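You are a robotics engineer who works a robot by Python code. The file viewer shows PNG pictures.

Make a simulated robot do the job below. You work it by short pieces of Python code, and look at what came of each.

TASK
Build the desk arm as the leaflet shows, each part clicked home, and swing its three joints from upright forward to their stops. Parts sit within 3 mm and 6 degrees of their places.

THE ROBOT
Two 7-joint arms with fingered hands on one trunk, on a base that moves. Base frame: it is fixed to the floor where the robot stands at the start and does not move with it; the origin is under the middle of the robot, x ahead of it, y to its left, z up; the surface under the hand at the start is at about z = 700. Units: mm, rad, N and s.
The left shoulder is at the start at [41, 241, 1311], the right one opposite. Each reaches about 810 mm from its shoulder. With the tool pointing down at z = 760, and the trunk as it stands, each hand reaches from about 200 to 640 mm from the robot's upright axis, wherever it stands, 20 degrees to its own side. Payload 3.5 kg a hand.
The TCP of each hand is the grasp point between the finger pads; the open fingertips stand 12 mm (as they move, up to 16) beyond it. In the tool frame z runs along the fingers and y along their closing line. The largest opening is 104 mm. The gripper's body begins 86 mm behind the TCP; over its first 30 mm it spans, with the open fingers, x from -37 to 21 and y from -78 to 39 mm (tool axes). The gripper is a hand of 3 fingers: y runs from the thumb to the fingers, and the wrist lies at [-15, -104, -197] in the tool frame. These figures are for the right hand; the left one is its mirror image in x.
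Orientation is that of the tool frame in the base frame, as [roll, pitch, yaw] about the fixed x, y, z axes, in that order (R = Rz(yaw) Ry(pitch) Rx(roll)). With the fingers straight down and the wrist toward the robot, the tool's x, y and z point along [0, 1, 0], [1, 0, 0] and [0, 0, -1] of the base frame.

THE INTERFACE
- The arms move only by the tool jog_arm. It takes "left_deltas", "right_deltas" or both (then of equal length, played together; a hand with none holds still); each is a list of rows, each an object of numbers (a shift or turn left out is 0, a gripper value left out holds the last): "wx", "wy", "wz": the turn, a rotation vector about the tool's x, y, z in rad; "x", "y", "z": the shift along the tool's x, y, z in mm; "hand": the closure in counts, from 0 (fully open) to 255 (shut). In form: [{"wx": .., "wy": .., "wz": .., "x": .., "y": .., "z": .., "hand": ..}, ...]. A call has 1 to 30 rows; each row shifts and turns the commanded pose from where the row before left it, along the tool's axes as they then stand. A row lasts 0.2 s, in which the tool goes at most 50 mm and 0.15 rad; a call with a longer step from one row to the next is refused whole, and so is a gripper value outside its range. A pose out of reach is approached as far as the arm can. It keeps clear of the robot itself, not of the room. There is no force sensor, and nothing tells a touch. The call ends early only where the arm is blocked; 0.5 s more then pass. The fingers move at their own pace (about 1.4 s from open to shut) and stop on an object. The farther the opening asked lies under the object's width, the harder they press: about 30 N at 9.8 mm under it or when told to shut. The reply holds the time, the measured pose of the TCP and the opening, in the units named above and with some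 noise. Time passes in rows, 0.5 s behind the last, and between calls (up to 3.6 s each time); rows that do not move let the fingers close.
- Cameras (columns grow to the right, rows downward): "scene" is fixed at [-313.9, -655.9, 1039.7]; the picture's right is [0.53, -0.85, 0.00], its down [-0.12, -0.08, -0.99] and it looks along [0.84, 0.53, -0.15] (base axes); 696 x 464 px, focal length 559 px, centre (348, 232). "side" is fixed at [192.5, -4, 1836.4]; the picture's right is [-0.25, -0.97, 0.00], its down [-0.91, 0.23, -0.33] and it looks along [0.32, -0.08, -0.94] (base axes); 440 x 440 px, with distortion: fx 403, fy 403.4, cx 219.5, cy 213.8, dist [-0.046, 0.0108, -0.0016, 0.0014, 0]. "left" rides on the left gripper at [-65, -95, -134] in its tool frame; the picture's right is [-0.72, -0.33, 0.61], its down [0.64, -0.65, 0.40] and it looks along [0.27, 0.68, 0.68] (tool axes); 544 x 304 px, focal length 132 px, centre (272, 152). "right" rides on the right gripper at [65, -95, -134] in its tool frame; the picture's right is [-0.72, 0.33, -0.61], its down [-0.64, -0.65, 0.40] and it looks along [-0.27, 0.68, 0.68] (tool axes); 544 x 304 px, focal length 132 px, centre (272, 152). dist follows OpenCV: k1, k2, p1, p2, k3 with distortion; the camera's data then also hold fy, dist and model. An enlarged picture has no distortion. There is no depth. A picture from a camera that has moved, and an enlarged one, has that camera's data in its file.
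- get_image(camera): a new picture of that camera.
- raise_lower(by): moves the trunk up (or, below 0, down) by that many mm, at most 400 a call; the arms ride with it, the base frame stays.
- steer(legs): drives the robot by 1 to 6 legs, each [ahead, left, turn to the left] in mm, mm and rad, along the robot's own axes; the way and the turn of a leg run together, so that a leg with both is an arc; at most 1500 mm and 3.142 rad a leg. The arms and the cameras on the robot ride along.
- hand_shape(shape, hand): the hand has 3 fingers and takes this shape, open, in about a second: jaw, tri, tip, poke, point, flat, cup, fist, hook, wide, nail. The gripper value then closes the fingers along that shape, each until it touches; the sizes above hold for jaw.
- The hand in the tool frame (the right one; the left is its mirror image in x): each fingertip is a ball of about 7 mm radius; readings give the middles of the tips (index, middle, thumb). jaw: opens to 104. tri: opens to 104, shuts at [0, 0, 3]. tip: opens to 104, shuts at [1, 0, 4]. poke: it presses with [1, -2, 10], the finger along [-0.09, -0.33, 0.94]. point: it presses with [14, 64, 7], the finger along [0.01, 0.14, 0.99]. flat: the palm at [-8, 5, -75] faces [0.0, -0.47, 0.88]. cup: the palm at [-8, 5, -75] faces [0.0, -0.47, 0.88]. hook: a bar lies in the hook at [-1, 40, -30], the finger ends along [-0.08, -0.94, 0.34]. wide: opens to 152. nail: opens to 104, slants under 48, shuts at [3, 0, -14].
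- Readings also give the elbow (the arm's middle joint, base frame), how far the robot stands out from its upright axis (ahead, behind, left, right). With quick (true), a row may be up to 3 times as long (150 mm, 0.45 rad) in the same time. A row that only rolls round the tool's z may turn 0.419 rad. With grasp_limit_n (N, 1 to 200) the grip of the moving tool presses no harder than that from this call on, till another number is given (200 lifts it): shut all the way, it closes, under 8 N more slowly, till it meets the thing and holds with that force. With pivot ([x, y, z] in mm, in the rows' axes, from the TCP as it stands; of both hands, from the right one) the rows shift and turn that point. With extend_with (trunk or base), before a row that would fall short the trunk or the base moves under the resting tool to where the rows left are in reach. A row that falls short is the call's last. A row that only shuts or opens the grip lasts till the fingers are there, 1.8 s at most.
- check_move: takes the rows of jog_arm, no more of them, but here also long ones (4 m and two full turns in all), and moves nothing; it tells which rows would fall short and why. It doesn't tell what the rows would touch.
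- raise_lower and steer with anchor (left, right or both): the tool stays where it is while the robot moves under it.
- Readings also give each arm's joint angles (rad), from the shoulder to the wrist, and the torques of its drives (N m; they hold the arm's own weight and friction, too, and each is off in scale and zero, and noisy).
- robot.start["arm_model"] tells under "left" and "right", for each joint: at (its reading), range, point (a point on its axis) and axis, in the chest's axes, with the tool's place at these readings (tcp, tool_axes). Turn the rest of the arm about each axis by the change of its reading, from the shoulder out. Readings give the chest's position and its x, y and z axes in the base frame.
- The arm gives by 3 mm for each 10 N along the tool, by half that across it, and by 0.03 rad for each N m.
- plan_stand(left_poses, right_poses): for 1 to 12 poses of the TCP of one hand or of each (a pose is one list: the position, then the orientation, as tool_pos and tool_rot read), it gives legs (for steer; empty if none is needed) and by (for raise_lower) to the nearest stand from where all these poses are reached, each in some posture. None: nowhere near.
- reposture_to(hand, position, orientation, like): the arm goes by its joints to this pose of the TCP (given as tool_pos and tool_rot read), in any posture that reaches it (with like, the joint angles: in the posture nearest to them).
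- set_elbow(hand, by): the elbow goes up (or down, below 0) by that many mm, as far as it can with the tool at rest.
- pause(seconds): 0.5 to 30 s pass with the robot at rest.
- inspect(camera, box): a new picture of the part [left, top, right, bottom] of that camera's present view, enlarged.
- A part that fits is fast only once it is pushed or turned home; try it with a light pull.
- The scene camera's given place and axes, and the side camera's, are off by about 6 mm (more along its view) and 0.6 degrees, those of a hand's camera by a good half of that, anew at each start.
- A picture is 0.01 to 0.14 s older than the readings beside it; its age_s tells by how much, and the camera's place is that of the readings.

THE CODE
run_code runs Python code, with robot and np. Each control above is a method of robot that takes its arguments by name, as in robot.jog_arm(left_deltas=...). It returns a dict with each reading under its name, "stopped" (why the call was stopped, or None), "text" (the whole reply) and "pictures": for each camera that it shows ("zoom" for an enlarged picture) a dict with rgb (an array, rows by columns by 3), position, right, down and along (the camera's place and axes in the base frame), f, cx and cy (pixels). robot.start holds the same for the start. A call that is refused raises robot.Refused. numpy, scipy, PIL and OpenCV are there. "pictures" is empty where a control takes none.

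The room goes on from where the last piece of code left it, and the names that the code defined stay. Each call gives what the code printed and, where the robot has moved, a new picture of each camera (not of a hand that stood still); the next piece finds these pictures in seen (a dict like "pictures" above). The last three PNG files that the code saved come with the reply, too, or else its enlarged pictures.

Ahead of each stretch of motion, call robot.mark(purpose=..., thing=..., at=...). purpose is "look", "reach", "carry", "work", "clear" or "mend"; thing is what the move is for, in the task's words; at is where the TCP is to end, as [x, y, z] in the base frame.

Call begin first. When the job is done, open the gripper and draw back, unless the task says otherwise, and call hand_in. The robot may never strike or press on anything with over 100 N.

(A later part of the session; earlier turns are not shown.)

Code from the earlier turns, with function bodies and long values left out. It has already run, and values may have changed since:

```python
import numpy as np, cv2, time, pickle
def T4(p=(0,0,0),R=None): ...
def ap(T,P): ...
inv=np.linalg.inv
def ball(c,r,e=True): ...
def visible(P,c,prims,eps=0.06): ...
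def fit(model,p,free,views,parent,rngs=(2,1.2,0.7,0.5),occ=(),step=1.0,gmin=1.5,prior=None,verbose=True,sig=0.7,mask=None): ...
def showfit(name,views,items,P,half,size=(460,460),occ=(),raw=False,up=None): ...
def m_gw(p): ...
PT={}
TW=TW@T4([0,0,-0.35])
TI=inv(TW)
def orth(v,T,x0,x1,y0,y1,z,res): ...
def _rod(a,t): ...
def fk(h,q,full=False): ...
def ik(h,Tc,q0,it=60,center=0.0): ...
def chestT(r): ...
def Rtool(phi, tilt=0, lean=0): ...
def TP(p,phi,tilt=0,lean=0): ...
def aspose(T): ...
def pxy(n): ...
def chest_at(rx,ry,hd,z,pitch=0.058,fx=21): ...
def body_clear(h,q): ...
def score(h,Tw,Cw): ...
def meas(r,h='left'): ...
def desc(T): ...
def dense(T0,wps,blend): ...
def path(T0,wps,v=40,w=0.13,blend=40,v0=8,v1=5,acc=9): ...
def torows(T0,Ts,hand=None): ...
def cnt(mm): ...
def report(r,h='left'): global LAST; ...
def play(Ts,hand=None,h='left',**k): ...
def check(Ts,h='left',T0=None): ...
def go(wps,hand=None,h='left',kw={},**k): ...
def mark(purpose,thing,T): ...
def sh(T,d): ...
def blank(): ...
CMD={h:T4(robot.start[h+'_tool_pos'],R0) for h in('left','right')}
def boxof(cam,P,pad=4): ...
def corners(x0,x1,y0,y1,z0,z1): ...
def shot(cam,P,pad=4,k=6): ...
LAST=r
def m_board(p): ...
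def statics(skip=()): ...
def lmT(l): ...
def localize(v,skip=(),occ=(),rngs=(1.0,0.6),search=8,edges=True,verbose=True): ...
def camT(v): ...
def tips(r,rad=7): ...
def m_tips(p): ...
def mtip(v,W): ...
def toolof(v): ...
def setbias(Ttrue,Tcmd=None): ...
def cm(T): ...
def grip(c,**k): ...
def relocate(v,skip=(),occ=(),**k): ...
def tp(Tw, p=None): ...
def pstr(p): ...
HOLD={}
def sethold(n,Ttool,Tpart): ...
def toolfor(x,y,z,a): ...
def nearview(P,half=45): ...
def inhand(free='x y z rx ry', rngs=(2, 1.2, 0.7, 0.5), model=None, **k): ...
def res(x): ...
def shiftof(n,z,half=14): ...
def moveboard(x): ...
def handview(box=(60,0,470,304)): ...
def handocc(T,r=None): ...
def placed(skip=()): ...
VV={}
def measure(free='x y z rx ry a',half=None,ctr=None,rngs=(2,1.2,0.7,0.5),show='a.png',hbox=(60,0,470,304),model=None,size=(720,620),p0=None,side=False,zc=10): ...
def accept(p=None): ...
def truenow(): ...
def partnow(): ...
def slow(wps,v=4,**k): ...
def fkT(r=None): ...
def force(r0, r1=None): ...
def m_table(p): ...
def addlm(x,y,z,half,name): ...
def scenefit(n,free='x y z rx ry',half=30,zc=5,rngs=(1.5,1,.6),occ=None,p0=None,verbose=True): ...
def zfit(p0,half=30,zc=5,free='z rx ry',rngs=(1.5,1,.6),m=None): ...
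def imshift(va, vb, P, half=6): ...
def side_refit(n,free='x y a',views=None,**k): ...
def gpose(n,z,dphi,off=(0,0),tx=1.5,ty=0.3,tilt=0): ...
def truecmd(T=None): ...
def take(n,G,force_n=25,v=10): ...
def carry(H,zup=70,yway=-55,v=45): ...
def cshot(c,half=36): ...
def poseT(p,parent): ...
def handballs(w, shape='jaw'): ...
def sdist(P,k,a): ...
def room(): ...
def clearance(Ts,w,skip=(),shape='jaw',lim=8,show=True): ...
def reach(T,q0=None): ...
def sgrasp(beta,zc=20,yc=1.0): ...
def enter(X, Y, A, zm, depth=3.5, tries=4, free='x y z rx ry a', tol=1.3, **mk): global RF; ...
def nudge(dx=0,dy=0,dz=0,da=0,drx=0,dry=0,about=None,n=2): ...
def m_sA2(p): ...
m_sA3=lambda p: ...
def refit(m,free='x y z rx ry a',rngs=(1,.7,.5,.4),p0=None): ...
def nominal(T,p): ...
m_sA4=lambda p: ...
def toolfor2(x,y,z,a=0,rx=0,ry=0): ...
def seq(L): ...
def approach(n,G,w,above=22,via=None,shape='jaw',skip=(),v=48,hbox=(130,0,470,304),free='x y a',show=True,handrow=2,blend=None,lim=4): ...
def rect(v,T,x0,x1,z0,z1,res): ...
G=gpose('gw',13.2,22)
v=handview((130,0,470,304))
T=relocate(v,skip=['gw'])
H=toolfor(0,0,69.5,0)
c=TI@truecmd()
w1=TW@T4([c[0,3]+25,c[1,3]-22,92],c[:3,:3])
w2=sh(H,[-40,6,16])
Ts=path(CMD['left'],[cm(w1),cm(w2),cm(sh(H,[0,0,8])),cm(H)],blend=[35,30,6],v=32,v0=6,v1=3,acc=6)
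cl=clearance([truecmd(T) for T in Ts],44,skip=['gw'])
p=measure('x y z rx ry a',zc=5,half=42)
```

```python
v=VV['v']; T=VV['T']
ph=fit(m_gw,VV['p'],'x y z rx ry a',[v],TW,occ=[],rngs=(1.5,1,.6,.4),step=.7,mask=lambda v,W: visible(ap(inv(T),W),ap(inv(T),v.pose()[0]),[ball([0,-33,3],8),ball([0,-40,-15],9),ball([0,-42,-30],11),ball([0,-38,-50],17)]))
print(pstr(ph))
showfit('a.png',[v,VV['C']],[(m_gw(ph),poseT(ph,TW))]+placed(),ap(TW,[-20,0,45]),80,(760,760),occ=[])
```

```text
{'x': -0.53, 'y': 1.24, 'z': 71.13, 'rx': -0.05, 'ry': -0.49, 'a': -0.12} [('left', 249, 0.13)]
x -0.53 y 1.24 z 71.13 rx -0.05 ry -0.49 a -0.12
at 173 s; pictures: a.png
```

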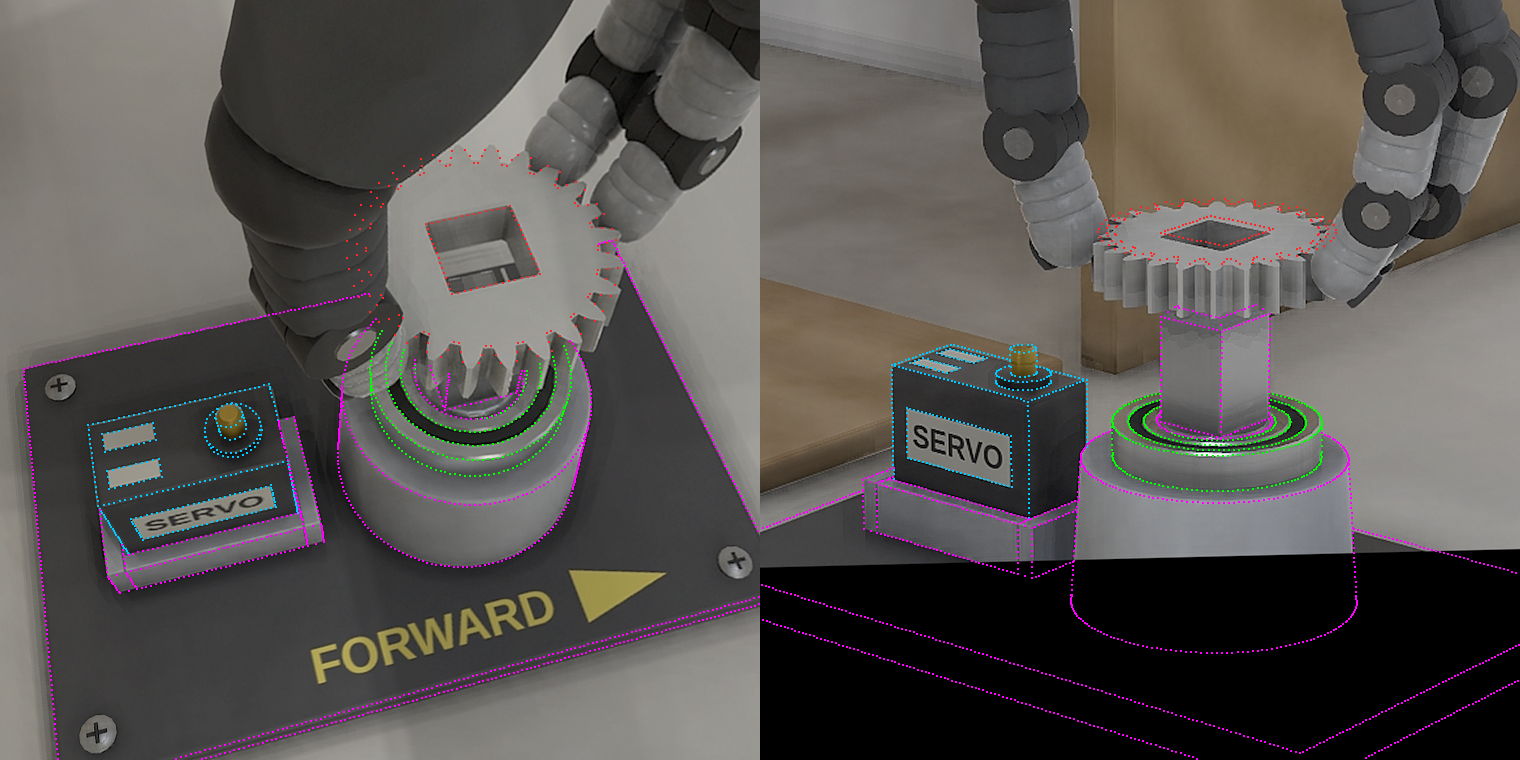

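```python
VV['p'].update(x=-0.45,y=1.6,z=70.0,rx=-0.15,ry=-0.3,a=0.2)
accept(); RF=LAST
slow([toolfor(0,0,67,0),toolfor(0,0,59,0)],v=2.5,blend=0.8); print('F',force(RF))
def gmask(v,W):
    if v.cam!='left': return np.ones(len(W),bool)
    T=toolof(v); return visible(ap(inv(T),W),ap(inv(T),v.pose()[0]),[ball([0,-33,3],8),ball([0,-40,-15],9),ball([0,-42,-30],11),ball([0,-38,-50],17)])
p=measure('x y z rx ry a',zc=5,half=42)
print(pstr(p),'expected',pstr(tp(VV['T']@HOLD['T'])))
```

```text
moved in hand [ 0.2   0.61 -1.48] [-0.07  0.03  0.29]
true [ 0.92 -1.19 84.63] phi 25.12 lean 0.90 tilt 1.03 bias [-2.64 -1.47  0.51] [-0.38 -0.24  0.01]
t 174.0 [ 2.56 -1.46 71.6 ] phi 25.26 lean 1.52 tilt 1.55 | off [-1.52 -0.09 -1.5 ] [-0.32  0.24  0.33] | w 43.5 
F [ 2.43 -0.89 -2.77]
loc: 13 pts 0.31, 743 edges 0.23; sd [0.07 0.09 0.06] ex [-0.33 -3.76  1.08] [ 0.01  0.09 -0.06]
true - reading [-0.85 -1.77  1.48] [-0.09 -0.04 -0.1 ]
{'x': -0.24, 'y': -0.01, 'z': 59.73, 'rx': 3.38, 'ry': 1.8, 'a': 0.07} [('left', 105, 0.12), ('scene', 181, 0.06)]
x -0.24 y -0.01 z 59.73 rx 3.38 ry 1.80 a 0.07 expected x 0.15 y -0.41 z 58.47 rx -0.03 ry 0.44 a 0.23
at 174 s; pictures: scene, left, side, a.png
```

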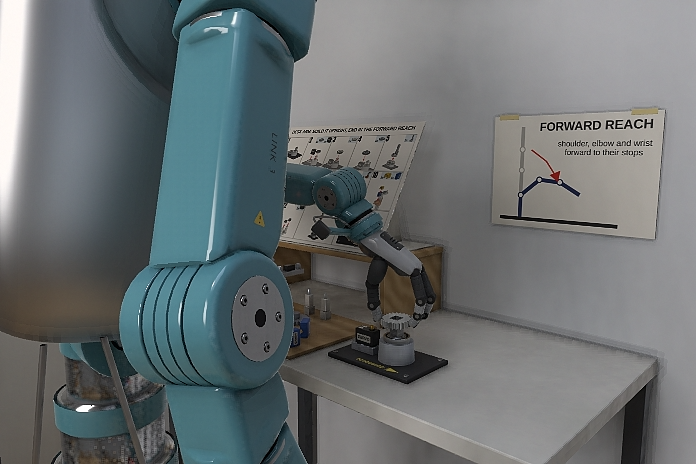

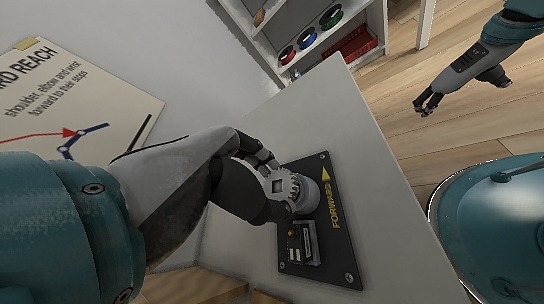

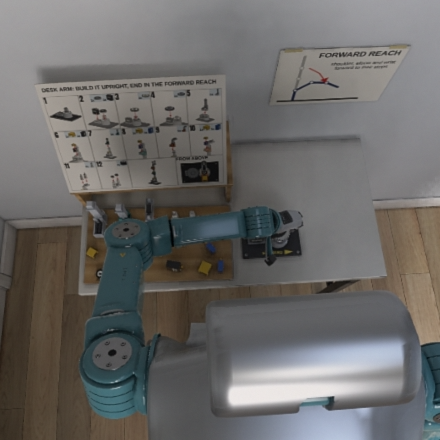

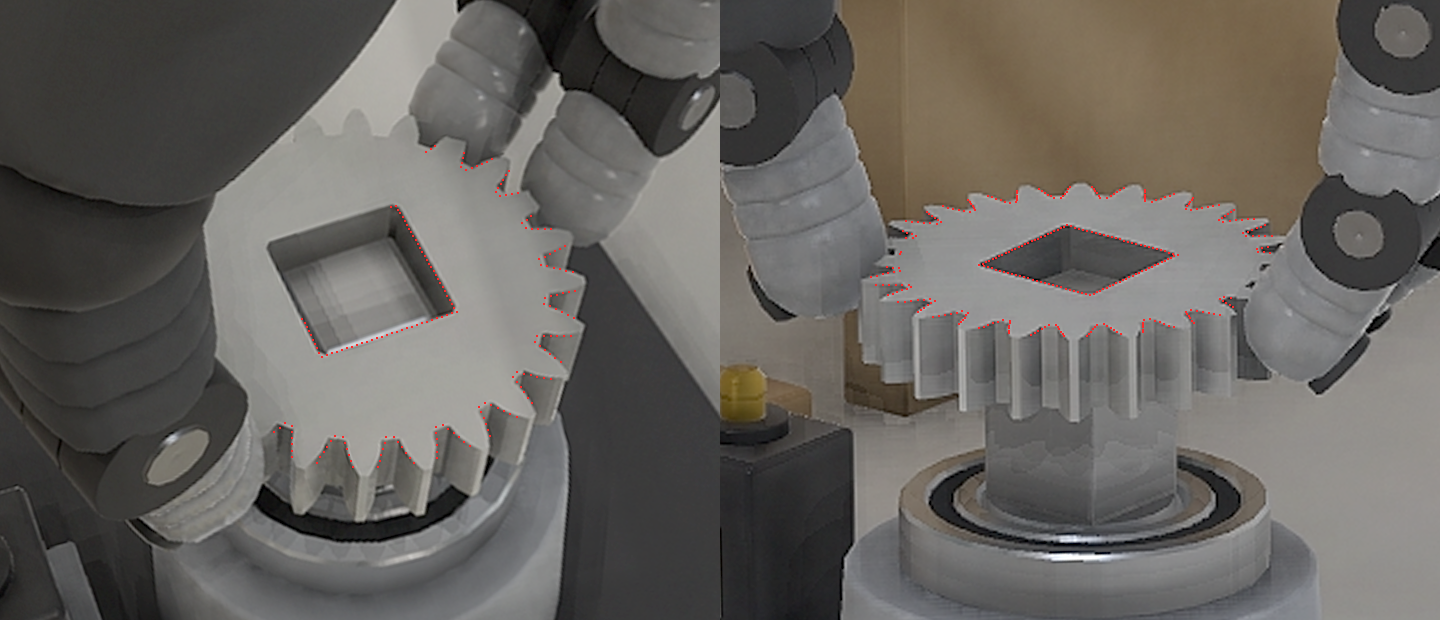

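```python
RF=LAST
slow([toolfor(-0.2,0.7,58.5,0),toolfor(-0.3,0.8,50,0)],v=3,blend=0.8); print('F',force(RF))
p=measure('x y z rx ry a',zc=5,half=42,p0=dict(rx=1.5))
print(pstr(p),'expected',pstr(tp(VV['T']@HOLD['T'])))
```

```text
t 175.2 [ 1.75 -1.51 60.4 ] phi 25.14 lean 1.41 tilt 1.55 | off [-2.02 -0.94 -3.7 ] [-0.27  0.14  0.22] | w 43.6 
F [-1.56  0.56  1.07]
loc: 11 pts 0.38, 670 edges 0.24; sd [0.15 0.1  0.07] ex [ 1.62 -3.83  1.66] [ 0.11 -0.07  0.01]
true - reading [-0.38 -1.65  2.29] [-0.05 -0.01 -0.05]
{'x': -0.46, 'y': -0.23, 'z': 48.98, 'rx': 0.47, 'ry': 0.38, 'a': 0.29} [('left', 89, 0.07), ('scene', 121, 0.07)]
x -0.46 y -0.23 z 48.98 rx 0.47 ry 0.38 a 0.29 expected x -0.16 y -0.31 z 48.10 rx 0.06 ry 0.37 a 0.16
at 175 s; pictures: scene, left, side, a.png
```

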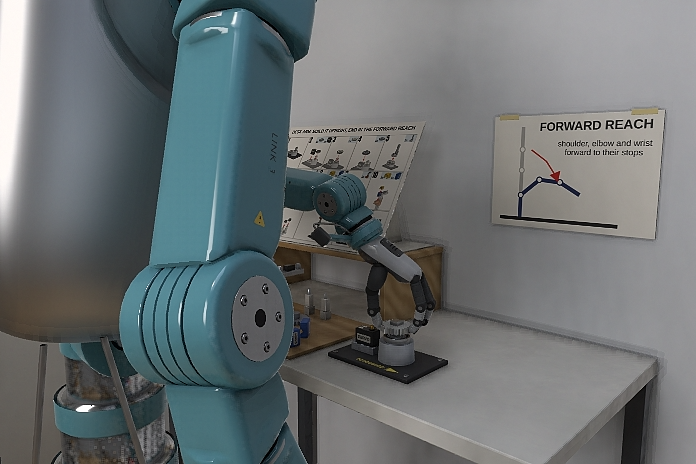

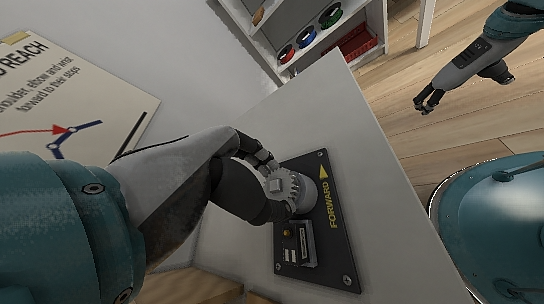

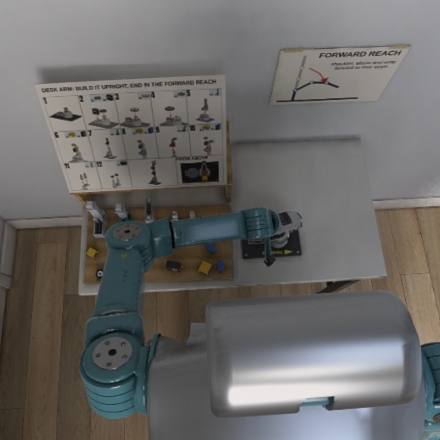

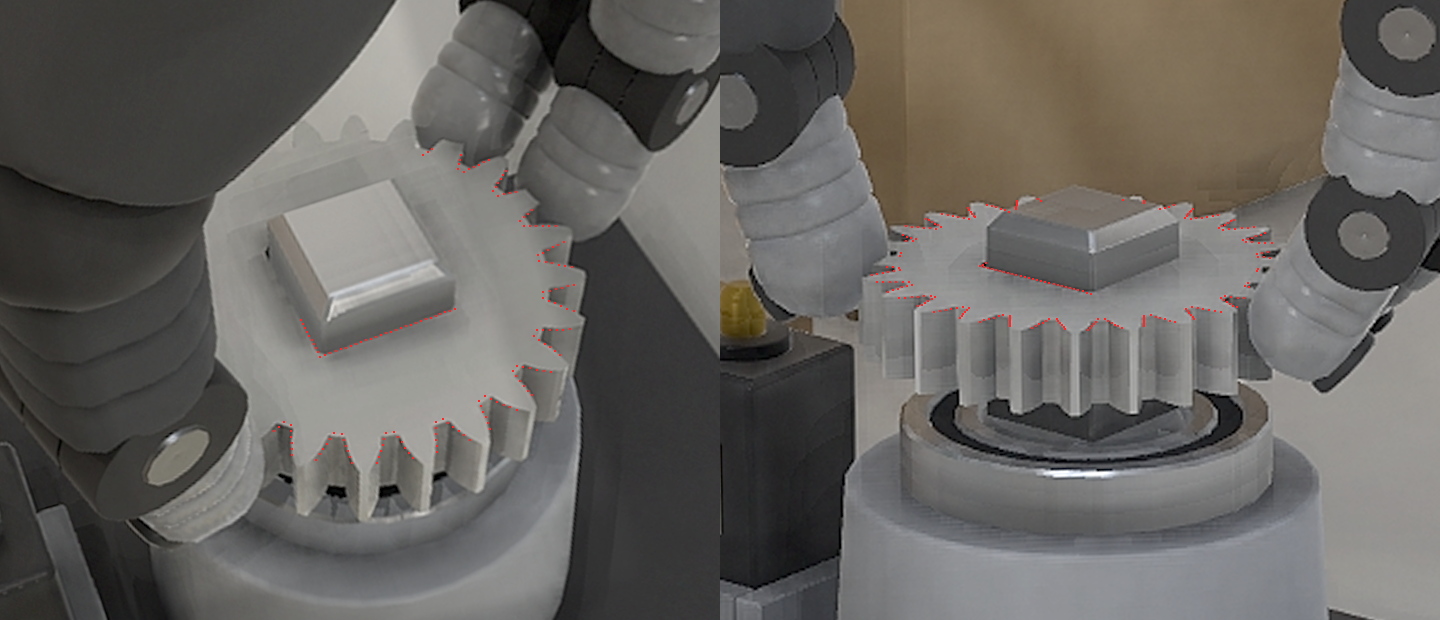

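```python
RF=LAST; mark('work','white gear',toolfor(0,0,40.4,0))
slow([toolfor(0,0.9,38.0,0)],v=3); print('F',force(RF))
p=measure('x y z rx ry a',zc=5,half=42)
print(pstr(p),'expected',pstr(tp(VV['T']@HOLD['T']))); C0=VV['C']
```

```text
t 176.7 [ 3.21 -1.13 51.1 ] phi 25.14 lean 1.41 tilt 1.55 | off [-0.86 -0.67 -1.  ] [-0.27  0.14  0.22] | w 43.9 
F [ 1.3   0.37 -2.74]
loc: 11 pts 0.98, 633 edges 0.36; sd [0.11 0.09 0.06] ex [ 0.9  -3.52  2.33] [-0.04 -0.04 -0.06]
true - reading [-0.74 -1.16  2.17] [-0.08 -0.06  0.01]
{'x': 0.21, 'y': 0.54, 'z': 40.43, 'rx': -0.14, 'ry': 0.18, 'a': 1.07} [('left', 67, 0.07), ('scene', 110, 0.06)]
x 0.21 y 0.54 z 40.43 rx -0.14 ry 0.18 a 1.07 expected x 0.94 y 0.55 z 38.67 rx 0.03 ry 0.32 a 0.22
at 177 s; pictures: scene, left, side, a.png
```

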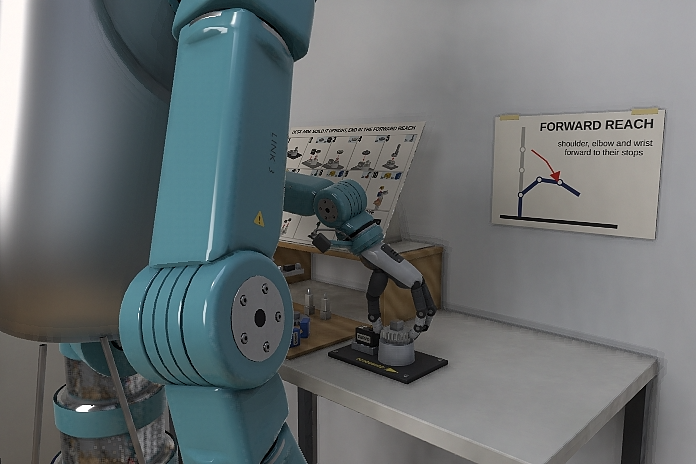

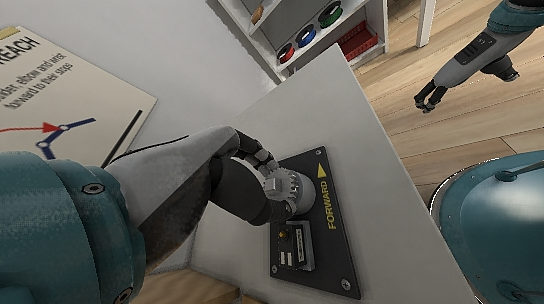

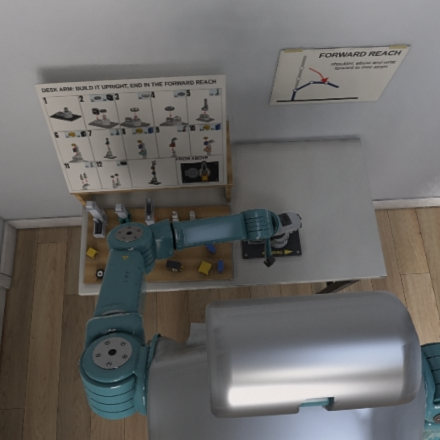

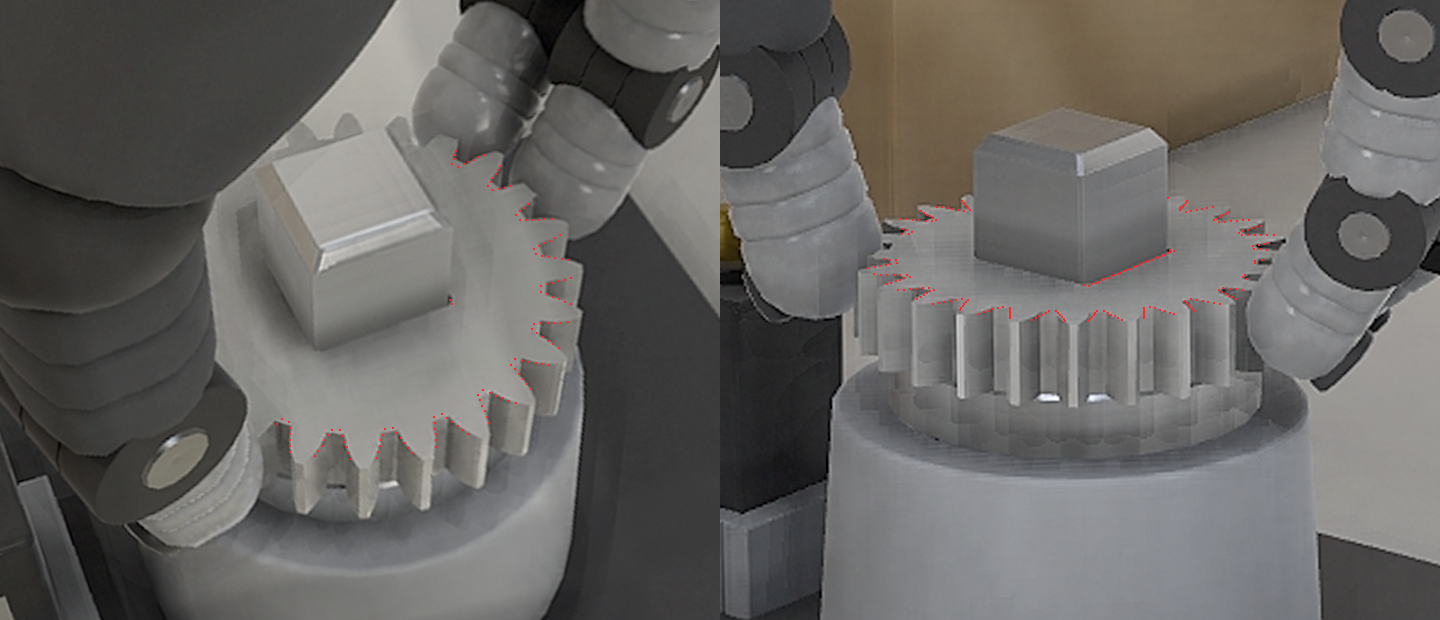

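```python
Pg=ap(TW,[15,-16,46]); Ccap=lambda: cshot([0,0,45],36)
C0=Ccap()
r=grip(255,grasp_limit_n=25); C1=Ccap(); print('grip',imshift(C0,C1,Pg))
Z0=38.0
slow([toolfor(-0.8,0.6,31.0,0)],v=3); print('F',force(RF)); C2=Ccap(); print('press',imshift(C0,C2,Pg))
p=measure('x y z rx ry a',zc=5,half=42,p0=dict(z=40.4))
print(pstr(p),'expected',pstr(tp(VV['T']@HOLD['T'])))
```

```text
t 177.3 [ 3.99 -0.99 51.9 ] phi 25.08 lean 1.35 tilt 1.32 | off [-0.08 -0.52 -0.2 ] [-0.45 -0.01  0.16] | w 41.0 
grip (array([0.54, 0.04]), 0.95)
t 178.4 [ 4.25 -4.5  51.4 ] phi 24.79 lean 1.12 tilt 1.43 | off [ 0.98 -3.73  6.3 ] [-0.25 -0.17 -0.14] | w 39.3 
F [-1.56  1.78 -9.2 ]
press (array([ 0.62, -0.01]), 0.94)
loc: 11 pts 1.06, 627 edges 0.37; sd [0.11 0.09 0.06] ex [ 1.18 -4.11  3.09] [-0.05  0.04  0.03]
true - reading [-1.   -0.13  0.12] [-0.06 -0.    0.06]
{'x': -0.11, 'y': 0.4, 'z': 40.39, 'rx': -0.14, 'ry': 0.11, 'a': 3.38} [('left', 61, 0.09), ('scene', 101, 0.06)]
x -0.11 y 0.40 z 40.39 rx -0.14 ry 0.11 a 3.38 expected x 1.81 y -1.77 z 36.91 rx 0.07 ry 0.07 a -0.08
at 178 s; pictures: scene, left, side, a.png
```

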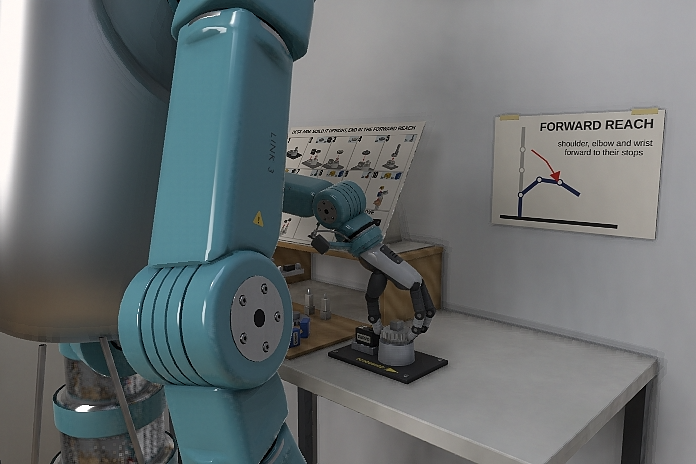

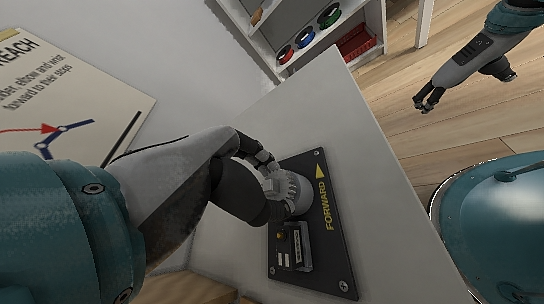

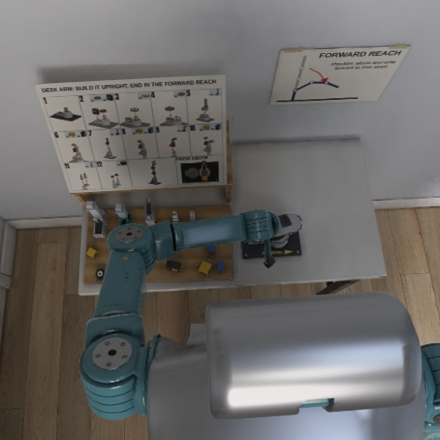

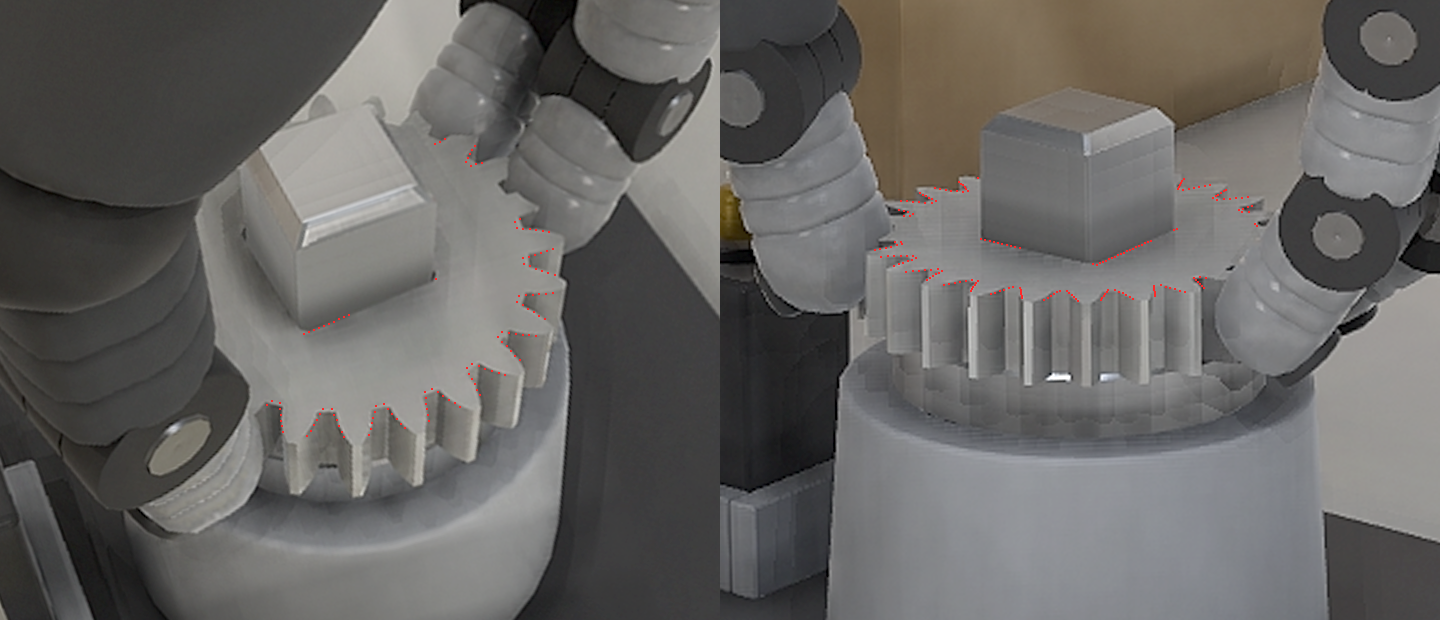

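```python
slow([toolfor(0,0.3,40.0,0)],v=3); print('F',force(RF)); C3=Ccap(); print('pull',imshift(C2,C3,Pg),imshift(C2,C3,ap(TW,[-5,-23,46])),imshift(C2,C3,ap(TW,[22,5,46])))
p=measure('x y z rx ry a',zc=5,half=42,p0=dict(z=40.4,x=0,y=0,a=2))
print(pstr(p),'expected',pstr(tp(VV['T']@HOLD['T'])))
```

```text
t 179.4 [ 3.98 -4.14 52.6 ] phi 24.91 lean 1.52 tilt 1.43 | off [-0.09 -3.08 -1.5 ] [-0.42  0.2  -0.01] | w 38.6 
F [-4.01  0.56  2.54]
pull (array([0.  , 0.03]), 0.99) (array([0.02, 0.  ]), 0.97) (array([0.03, 0.9 ]), 0.94)
loc: 11 pts 1.05, 653 edges 0.36; sd [0.1  0.09 0.06] ex [ 0.49 -3.03  2.8 ] [ 0.24 -0.13  0.01]
true - reading [-1.61 -0.42  0.74] [-0.04 -0.06  0.03]
{'x': -0.18, 'y': 0.38, 'z': 40.43, 'rx': -0.08, 'ry': 0.05, 'a': 3.59} [('left', 63, 0.1), ('scene', 94, 0.07)]
x -0.18 y 0.38 z 40.43 rx -0.08 ry 0.05 a 3.59 expected x 0.84 y -1.75 z 38.74 rx -0.08 ry 0.38 a 0.01
at 179 s; pictures: scene, side, a.png
```

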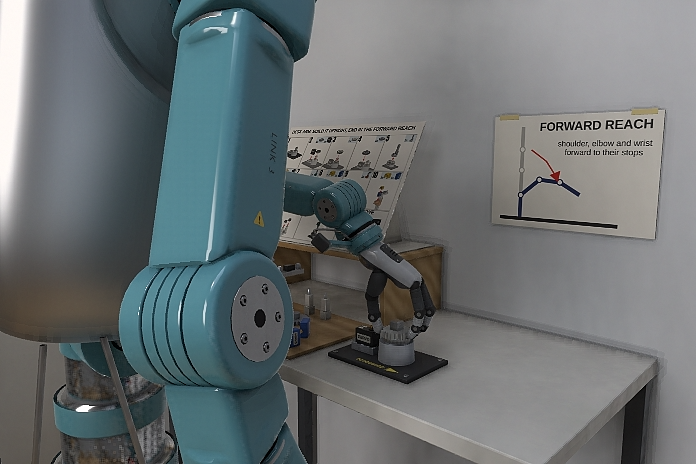

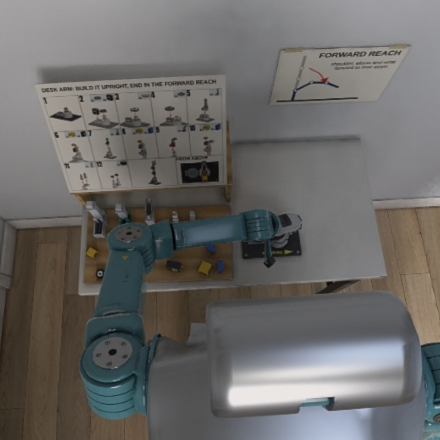

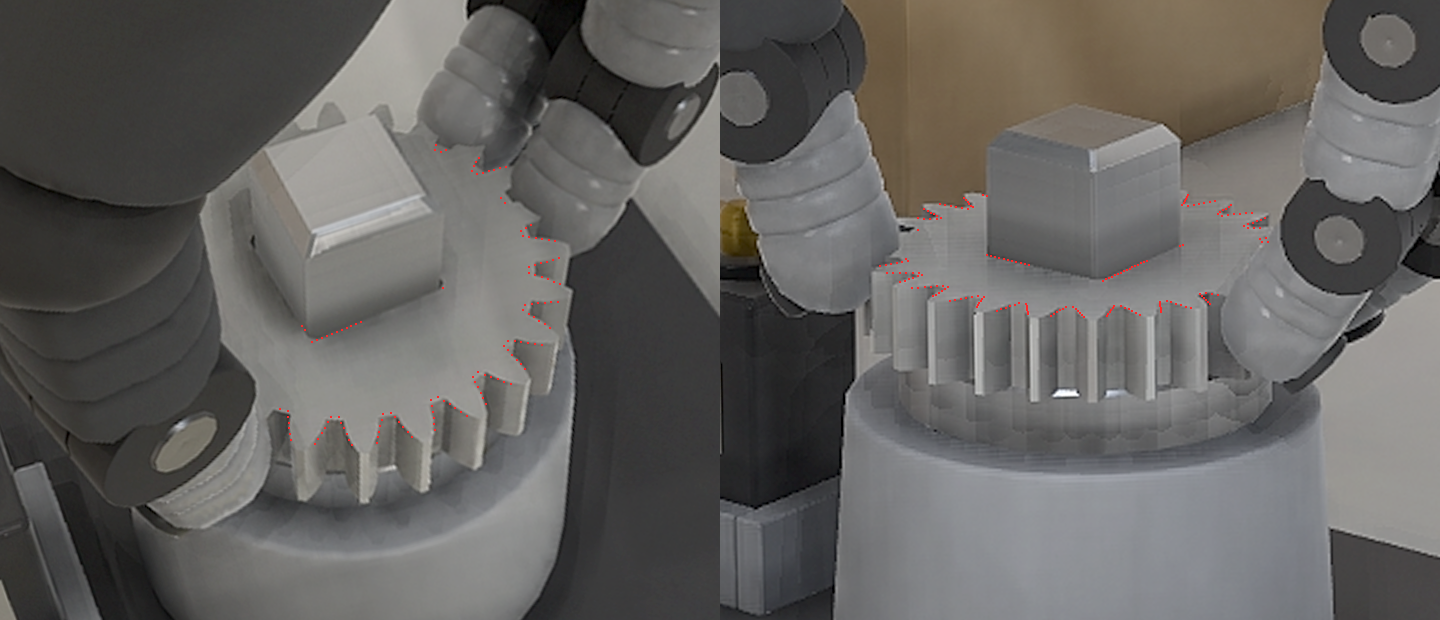

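```python
slow([toolfor(0.9,-1.6,42.0,0)],v=3); print('F',force(RF)); C4=Ccap(); print('pull',imshift(C2,C4,Pg),imshift(C2,C4,ap(TW,[-5,-23,46])))
p=measure('x y z rx ry a',zc=5,half=42,p0=dict(z=40.8,x=0,y=0,a=2))
print(pstr(p),'expected',pstr(tp(VV['T']@HOLD['T'])))
```

```text
t 180.0 [ 3.92 -4.36 53.1 ] phi 24.91 lean 1.52 tilt 1.55 | off [-1.05 -1.39 -3.  ] [-0.32  0.24 -0.01] | w 38.8 
F [-0.65 -0.49  2.54]
pull (array([0.01, 0.05]), 0.96) (array([0.01, 0.02]), 0.98)
loc: 11 pts 1.25, 647 edges 0.35; sd [0.14 0.09 0.07] ex [ 0.56 -2.83  2.77] [ 0.27 -0.16  0.08]
true - reading [-1.73 -0.29  0.74] [-0.03 -0.    0.04]
{'x': -0.12, 'y': 0.31, 'z': 40.48, 'rx': -0.12, 'ry': -0.04, 'a': 3.45} [('left', 65, 0.08), ('scene', 95, 0.06)]
x -0.12 y 0.31 z 40.48 rx -0.12 ry -0.04 a 3.45 expected x 0.63 y -1.81 z 39.25 rx 0.03 ry 0.48 a 0.02
at 180 s; pictures: scene, side, a.png
```

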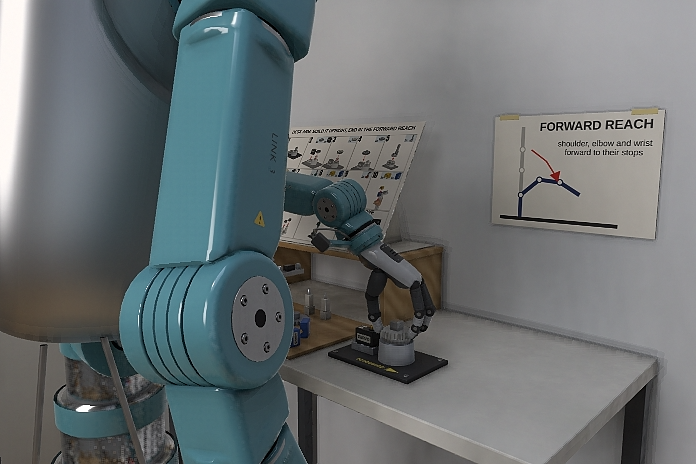

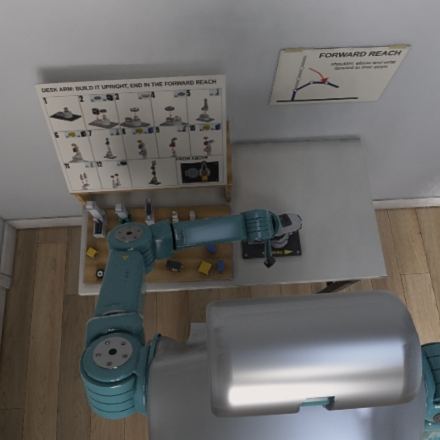

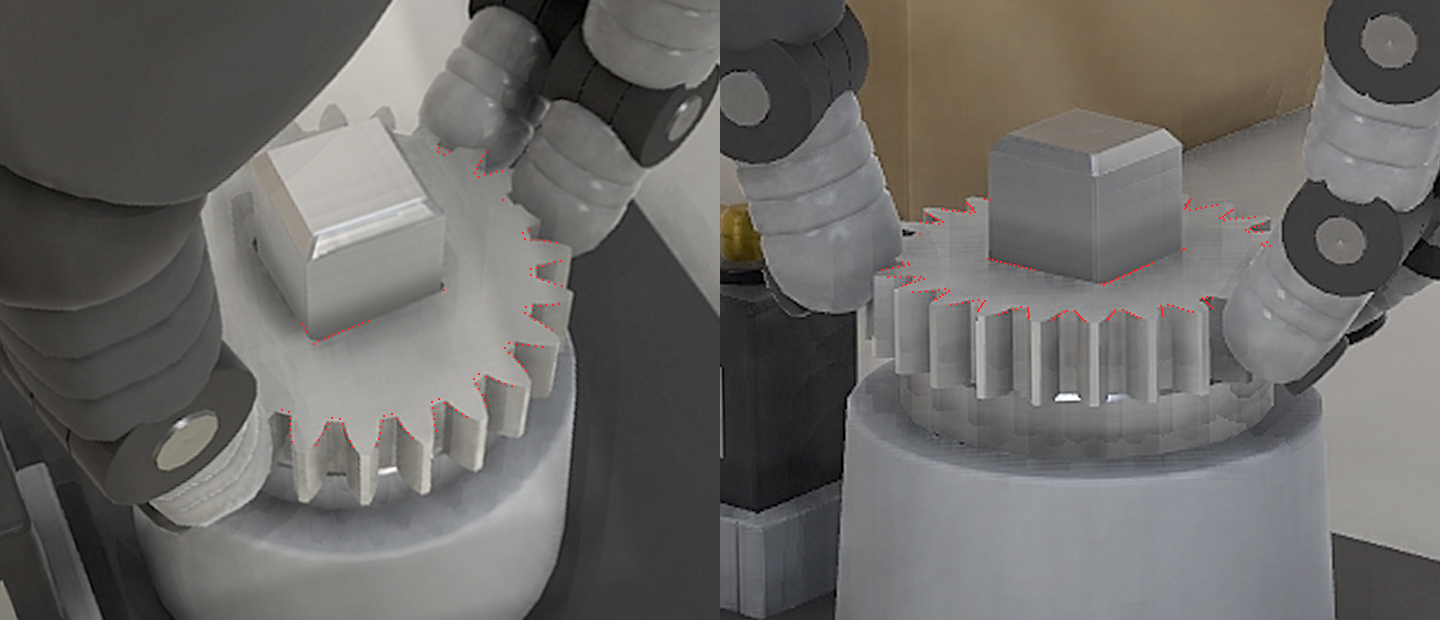

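```python
slow([toolfor(0.9,-1.8,44.5,0)],v=3); print('F',force(RF)); C5=Ccap(); print('pull',imshift(C2,C5,Pg),imshift(C2,C5,ap(TW,[-5,-23,46])))
p=measure('x y z rx ry a',zc=5,half=42,p0=dict(z=40.8,x=0,y=0,a=2))
print(pstr(p),'expected',pstr(tp(VV['T']@HOLD['T'])))
```

```text
t 180.8 [ 3.96 -4.05 58.5 ] phi 24.79 lean 0.95 tilt 1.72 | off [-1.01 -0.88 -0.1 ] [ 0.08 -0.2  -0.14] | w 30.4 
F [-2.56 -1.04 -1.38]
pull (array([-0.28,  0.06]), 0.92) (array([-0.25,  0.24]), 0.91)
loc: 11 pts 0.63, 716 edges 0.30; sd [0.14 0.1  0.08] ex [ 1.68 -3.74  1.97] [ 0.18 -0.03  0.11]
true - reading [-0.58 -1.39  1.82] [-0.04  0.03  0.03]
{'x': 0.1, 'y': 0.07, 'z': 40.55, 'rx': -0.83, 'ry': 0.28, 'a': 2.19} [('left', 54, 0.09), ('scene', 70, 0.06)]
x 0.10 y 0.07 z 40.55 rx -0.83 ry 0.28 a 2.19 expected x 1.94 y -2.49 z 45.73 rx 0.42 ry 0.07 a -0.12
at 181 s; pictures: scene, left, side, a.png
```

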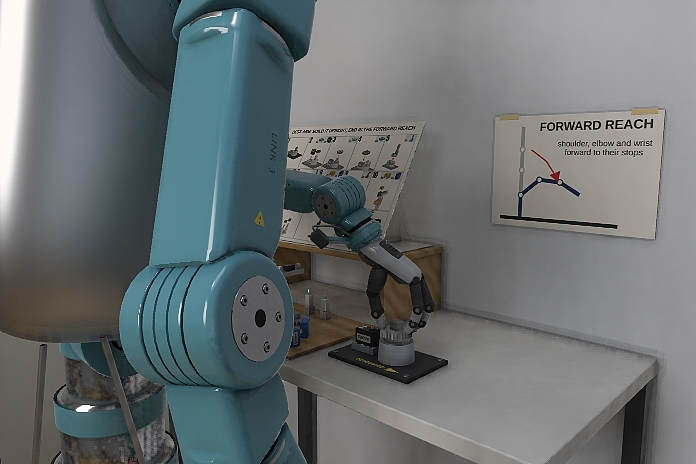

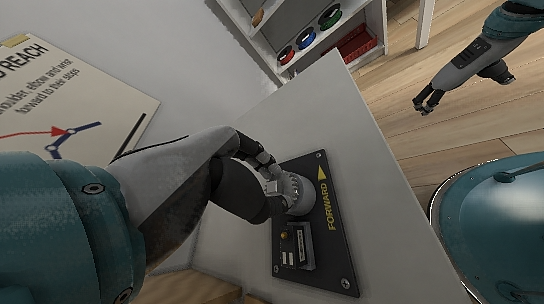

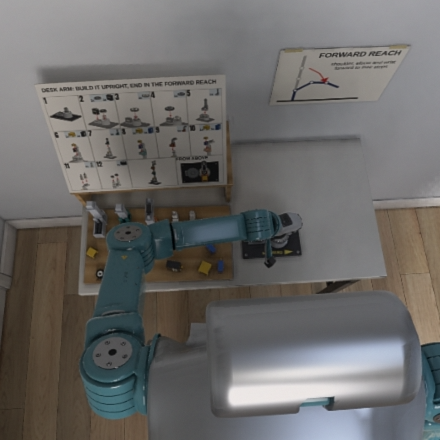

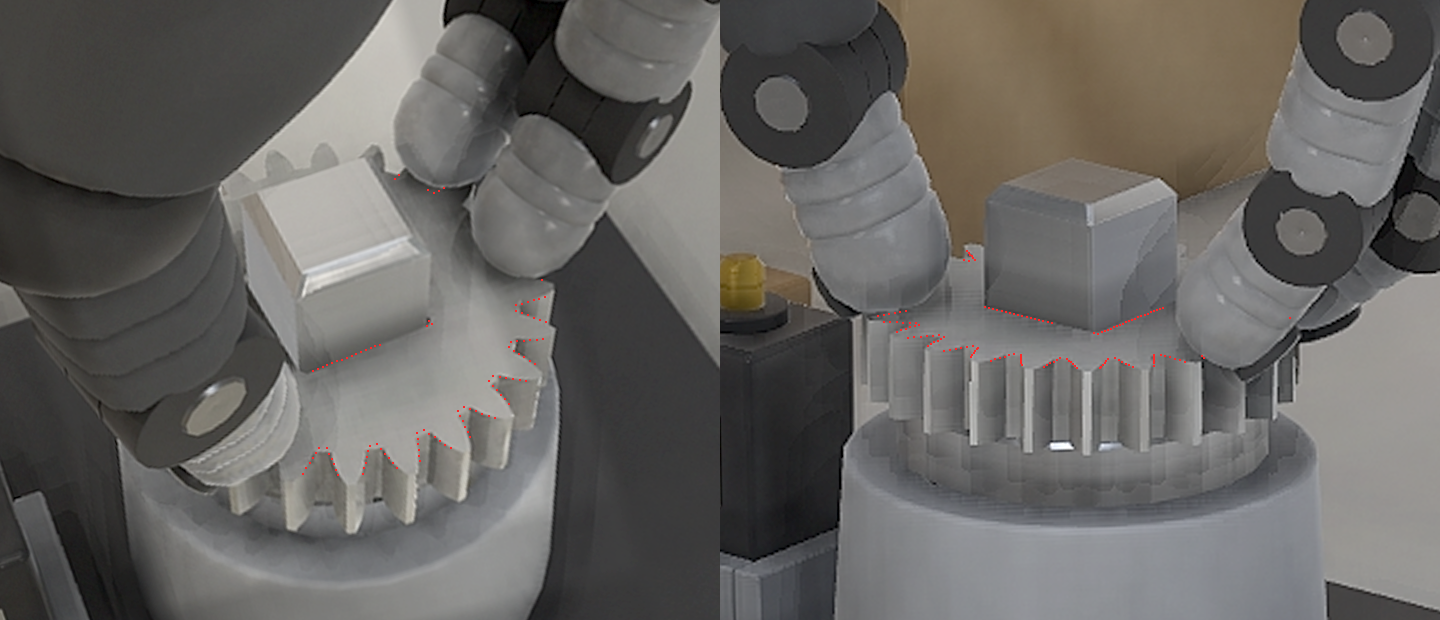

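```python
setbias(VV['T']); mark('work','white gear',TP([0.5,-1.2,55],25))
P1=TP([0.6,-1.2,64],25); 
play([cm(TP([2,-3.5,63.5],25)),cm(P1),cm(P1)],hand={0:cnt(25)},grasp_limit_n=25)
RF=LAST; Cs=[Ccap()]; print(LAST['left_fingertips'])
Pg2=ap(TW,[8,-22,45])
for z in (56,51,46):
    slow([TP([0.6,-1.2+(60-z)*0.15,z],25)],v=3); Cs.append(Ccap()); print('F',force(RF),imshift(Cs[0],Cs[-1],Pg2))
p=fit(m_gw,dict(VV['p']),'x y z rx ry a',[Cs[-1]],TW,occ=[handocc(truecmd(meas(LAST)))]+placed(['gw']),rngs=(1,.7,.5),prior=dict(x=.5,y=.5))
showfit('a.png',[Cs[0],Cs[-1]],[(m_gw(p),poseT(p,TW))],ap(TW,[0,0,48]),36,(700,600))
```

```text
true [ 3.38 -5.44 60.32] phi 24.81 lean 1.00 tilt 1.70 bias [-1.59 -2.27  1.72] [ 0.04 -0.17 -0.11]
t 181.9 [ 2.51 -2.79 60.6 ] phi 24.76 lean 0.21 tilt -0.11 | off [ 0.31 -3.87 -1.68] [-0.15 -0.03 -0.36] | w 30.0 
[[-5.8, 21.1, 3.8], [11.3, 25.9, 4.1], [1.2, -23.3, 3.1]]
t 183.0 [ 4.97 -2.94 58.7 ] phi 24.76 lean 0.21 tilt -0.11 | off [ 2.78 -4.61  4.42] [-0.15 -0.03 -0.36] | w 31.4 
F [  4.85   3.08 -13.4 ] (array([ 0.21, -0.07]), 0.92)
t 183.6 [ 5.15 -1.17 60.3 ] phi 24.76 lean 0.32 tilt -0.11 | off [ 2.96 -3.6  11.02] [-0.2   0.07 -0.36] | w 31.6 
F [  6.68   5.2  -22.45] (array([ 0.2 , -0.05]), 0.92)
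t 184.2 [ 5.52 -1.   60.4 ] phi 24.64 lean 0.26 tilt -0.34 | off [ 3.33 -4.17 16.12] [-0.38 -0.07 -0.47] | w 30.9 
F [  7.41   6.12 -30.85] (array([ 0.18, -0.06]), 0.92)
{'x': 0.17, 'y': 0.17, 'z': 40.39, 'rx': -0.12, 'ry': -0.53, 'a': 2.67} [('scene', 86, 0.06)]
at 185 s; pictures: scene, side, a.png
```

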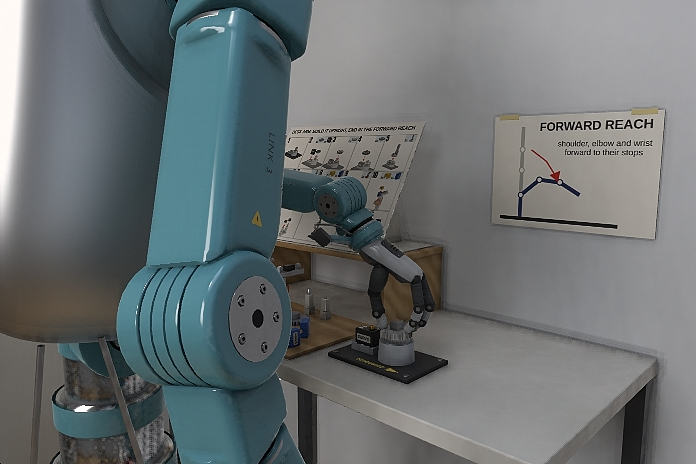

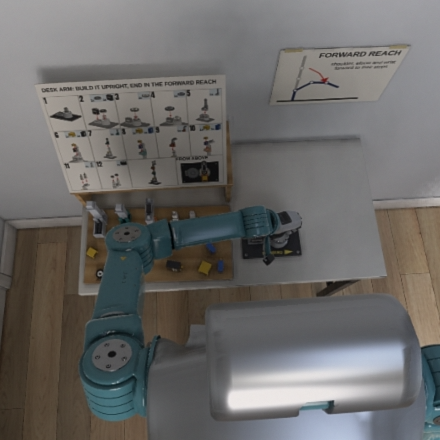

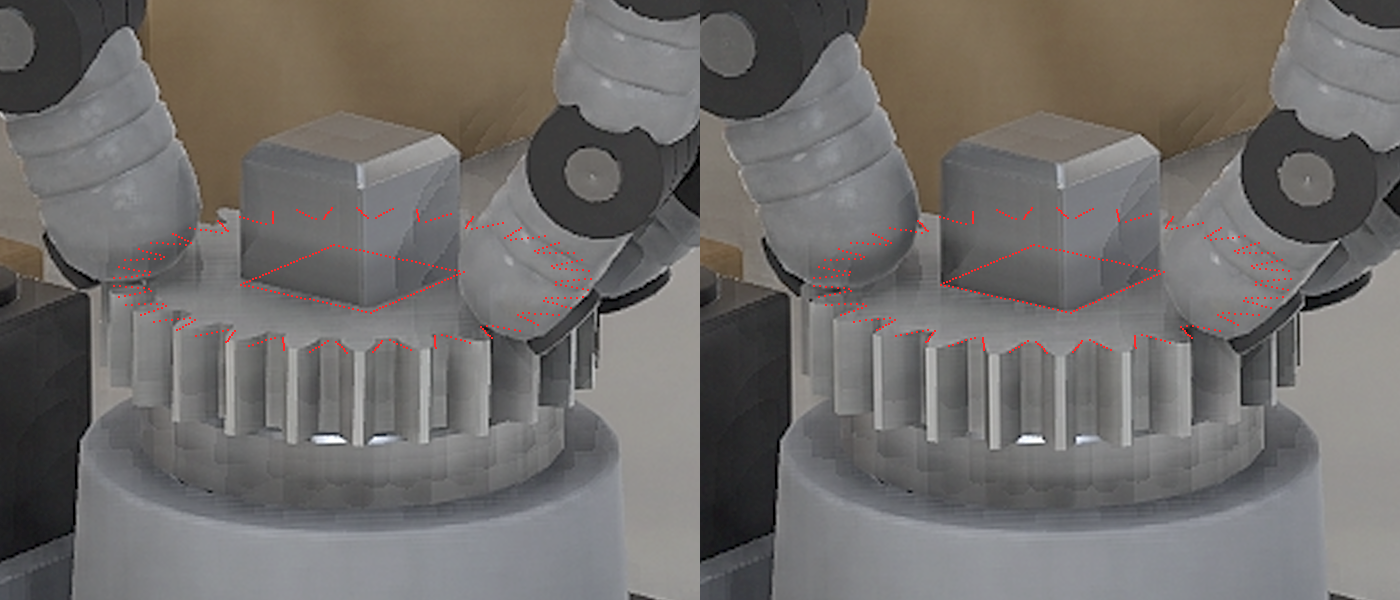

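```python
mark('work','white gear',TP([0.8,-1.3,49],25))
slow([TP([2,-3,63.5],25)],v=6)
play([cm(TP([1.2,-2,64],25)),cm(TP([0.8,-1.3,64],25)),cm(TP([0.8,-1.3,63],25))],hand={0:cnt(57)})
v=handview((60,0,470,304)); T=relocate(v,skip=['gw'],occ=[(m_gw(p),poseT(p,TW))]); setbias(T); print(LAST['left_width'],LAST['left_fingertips'])
C6=Ccap(); print(imshift(Cs[-1],C6,Pg2))
p=fit(m_gw,p,'x y z rx ry a',[v,C6],TW,occ=[handocc(T)]+placed(['gw']),rngs=(1,.7,.5))
showfit('a.png',[v,C6],[(m_gw(p),poseT(p,TW))],ap(TW,[0,0,48]),45,(700,600))
```

```text
t 186.2 [ 6.1  -4.05 59.9 ] phi 24.99 lean 0.15 tilt -0.29 | off [ 2.51 -3.32 -1.88] [-0.28 -0.15 -0.13] | w 29.8 
t 187.2 [ 2.29  1.54 60.3 ] phi 25.33 lean 0.32 tilt -0.06 | off [-0.1   0.57 -0.98] [-0.15  0.1   0.22] | w 57.9 
loc: 12 pts 0.22, 645 edges 0.25; sd [0.07 0.1  0.06] ex [ 1.38 -3.54  2.39] [ 0.01  0.07 -0.02]
true - reading [-2.54 -2.71  1.43] [-0.15 -0.02 -0.06]
true [-0.24 -1.16 61.73] phi 25.27 lean 0.37 tilt -0.20 bias [-2.63 -2.13  0.44] [-0.3   0.08  0.16]
57.9 [[-5.5, 36.0, 4.0], [11.2, 35.9, 4.0], [0.2, -36.9, 3.2]]
(array([-0.14,  0.  ]), 0.96)
{'x': -0.01, 'y': 0.14, 'z': 40.5, 'rx': -0.12, 'ry': 0.07, 'a': 2.98} [('left', 108, 0.09), ('scene', 142, 0.06)]
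at 187 s; pictures: scene, left, side, a.png
```

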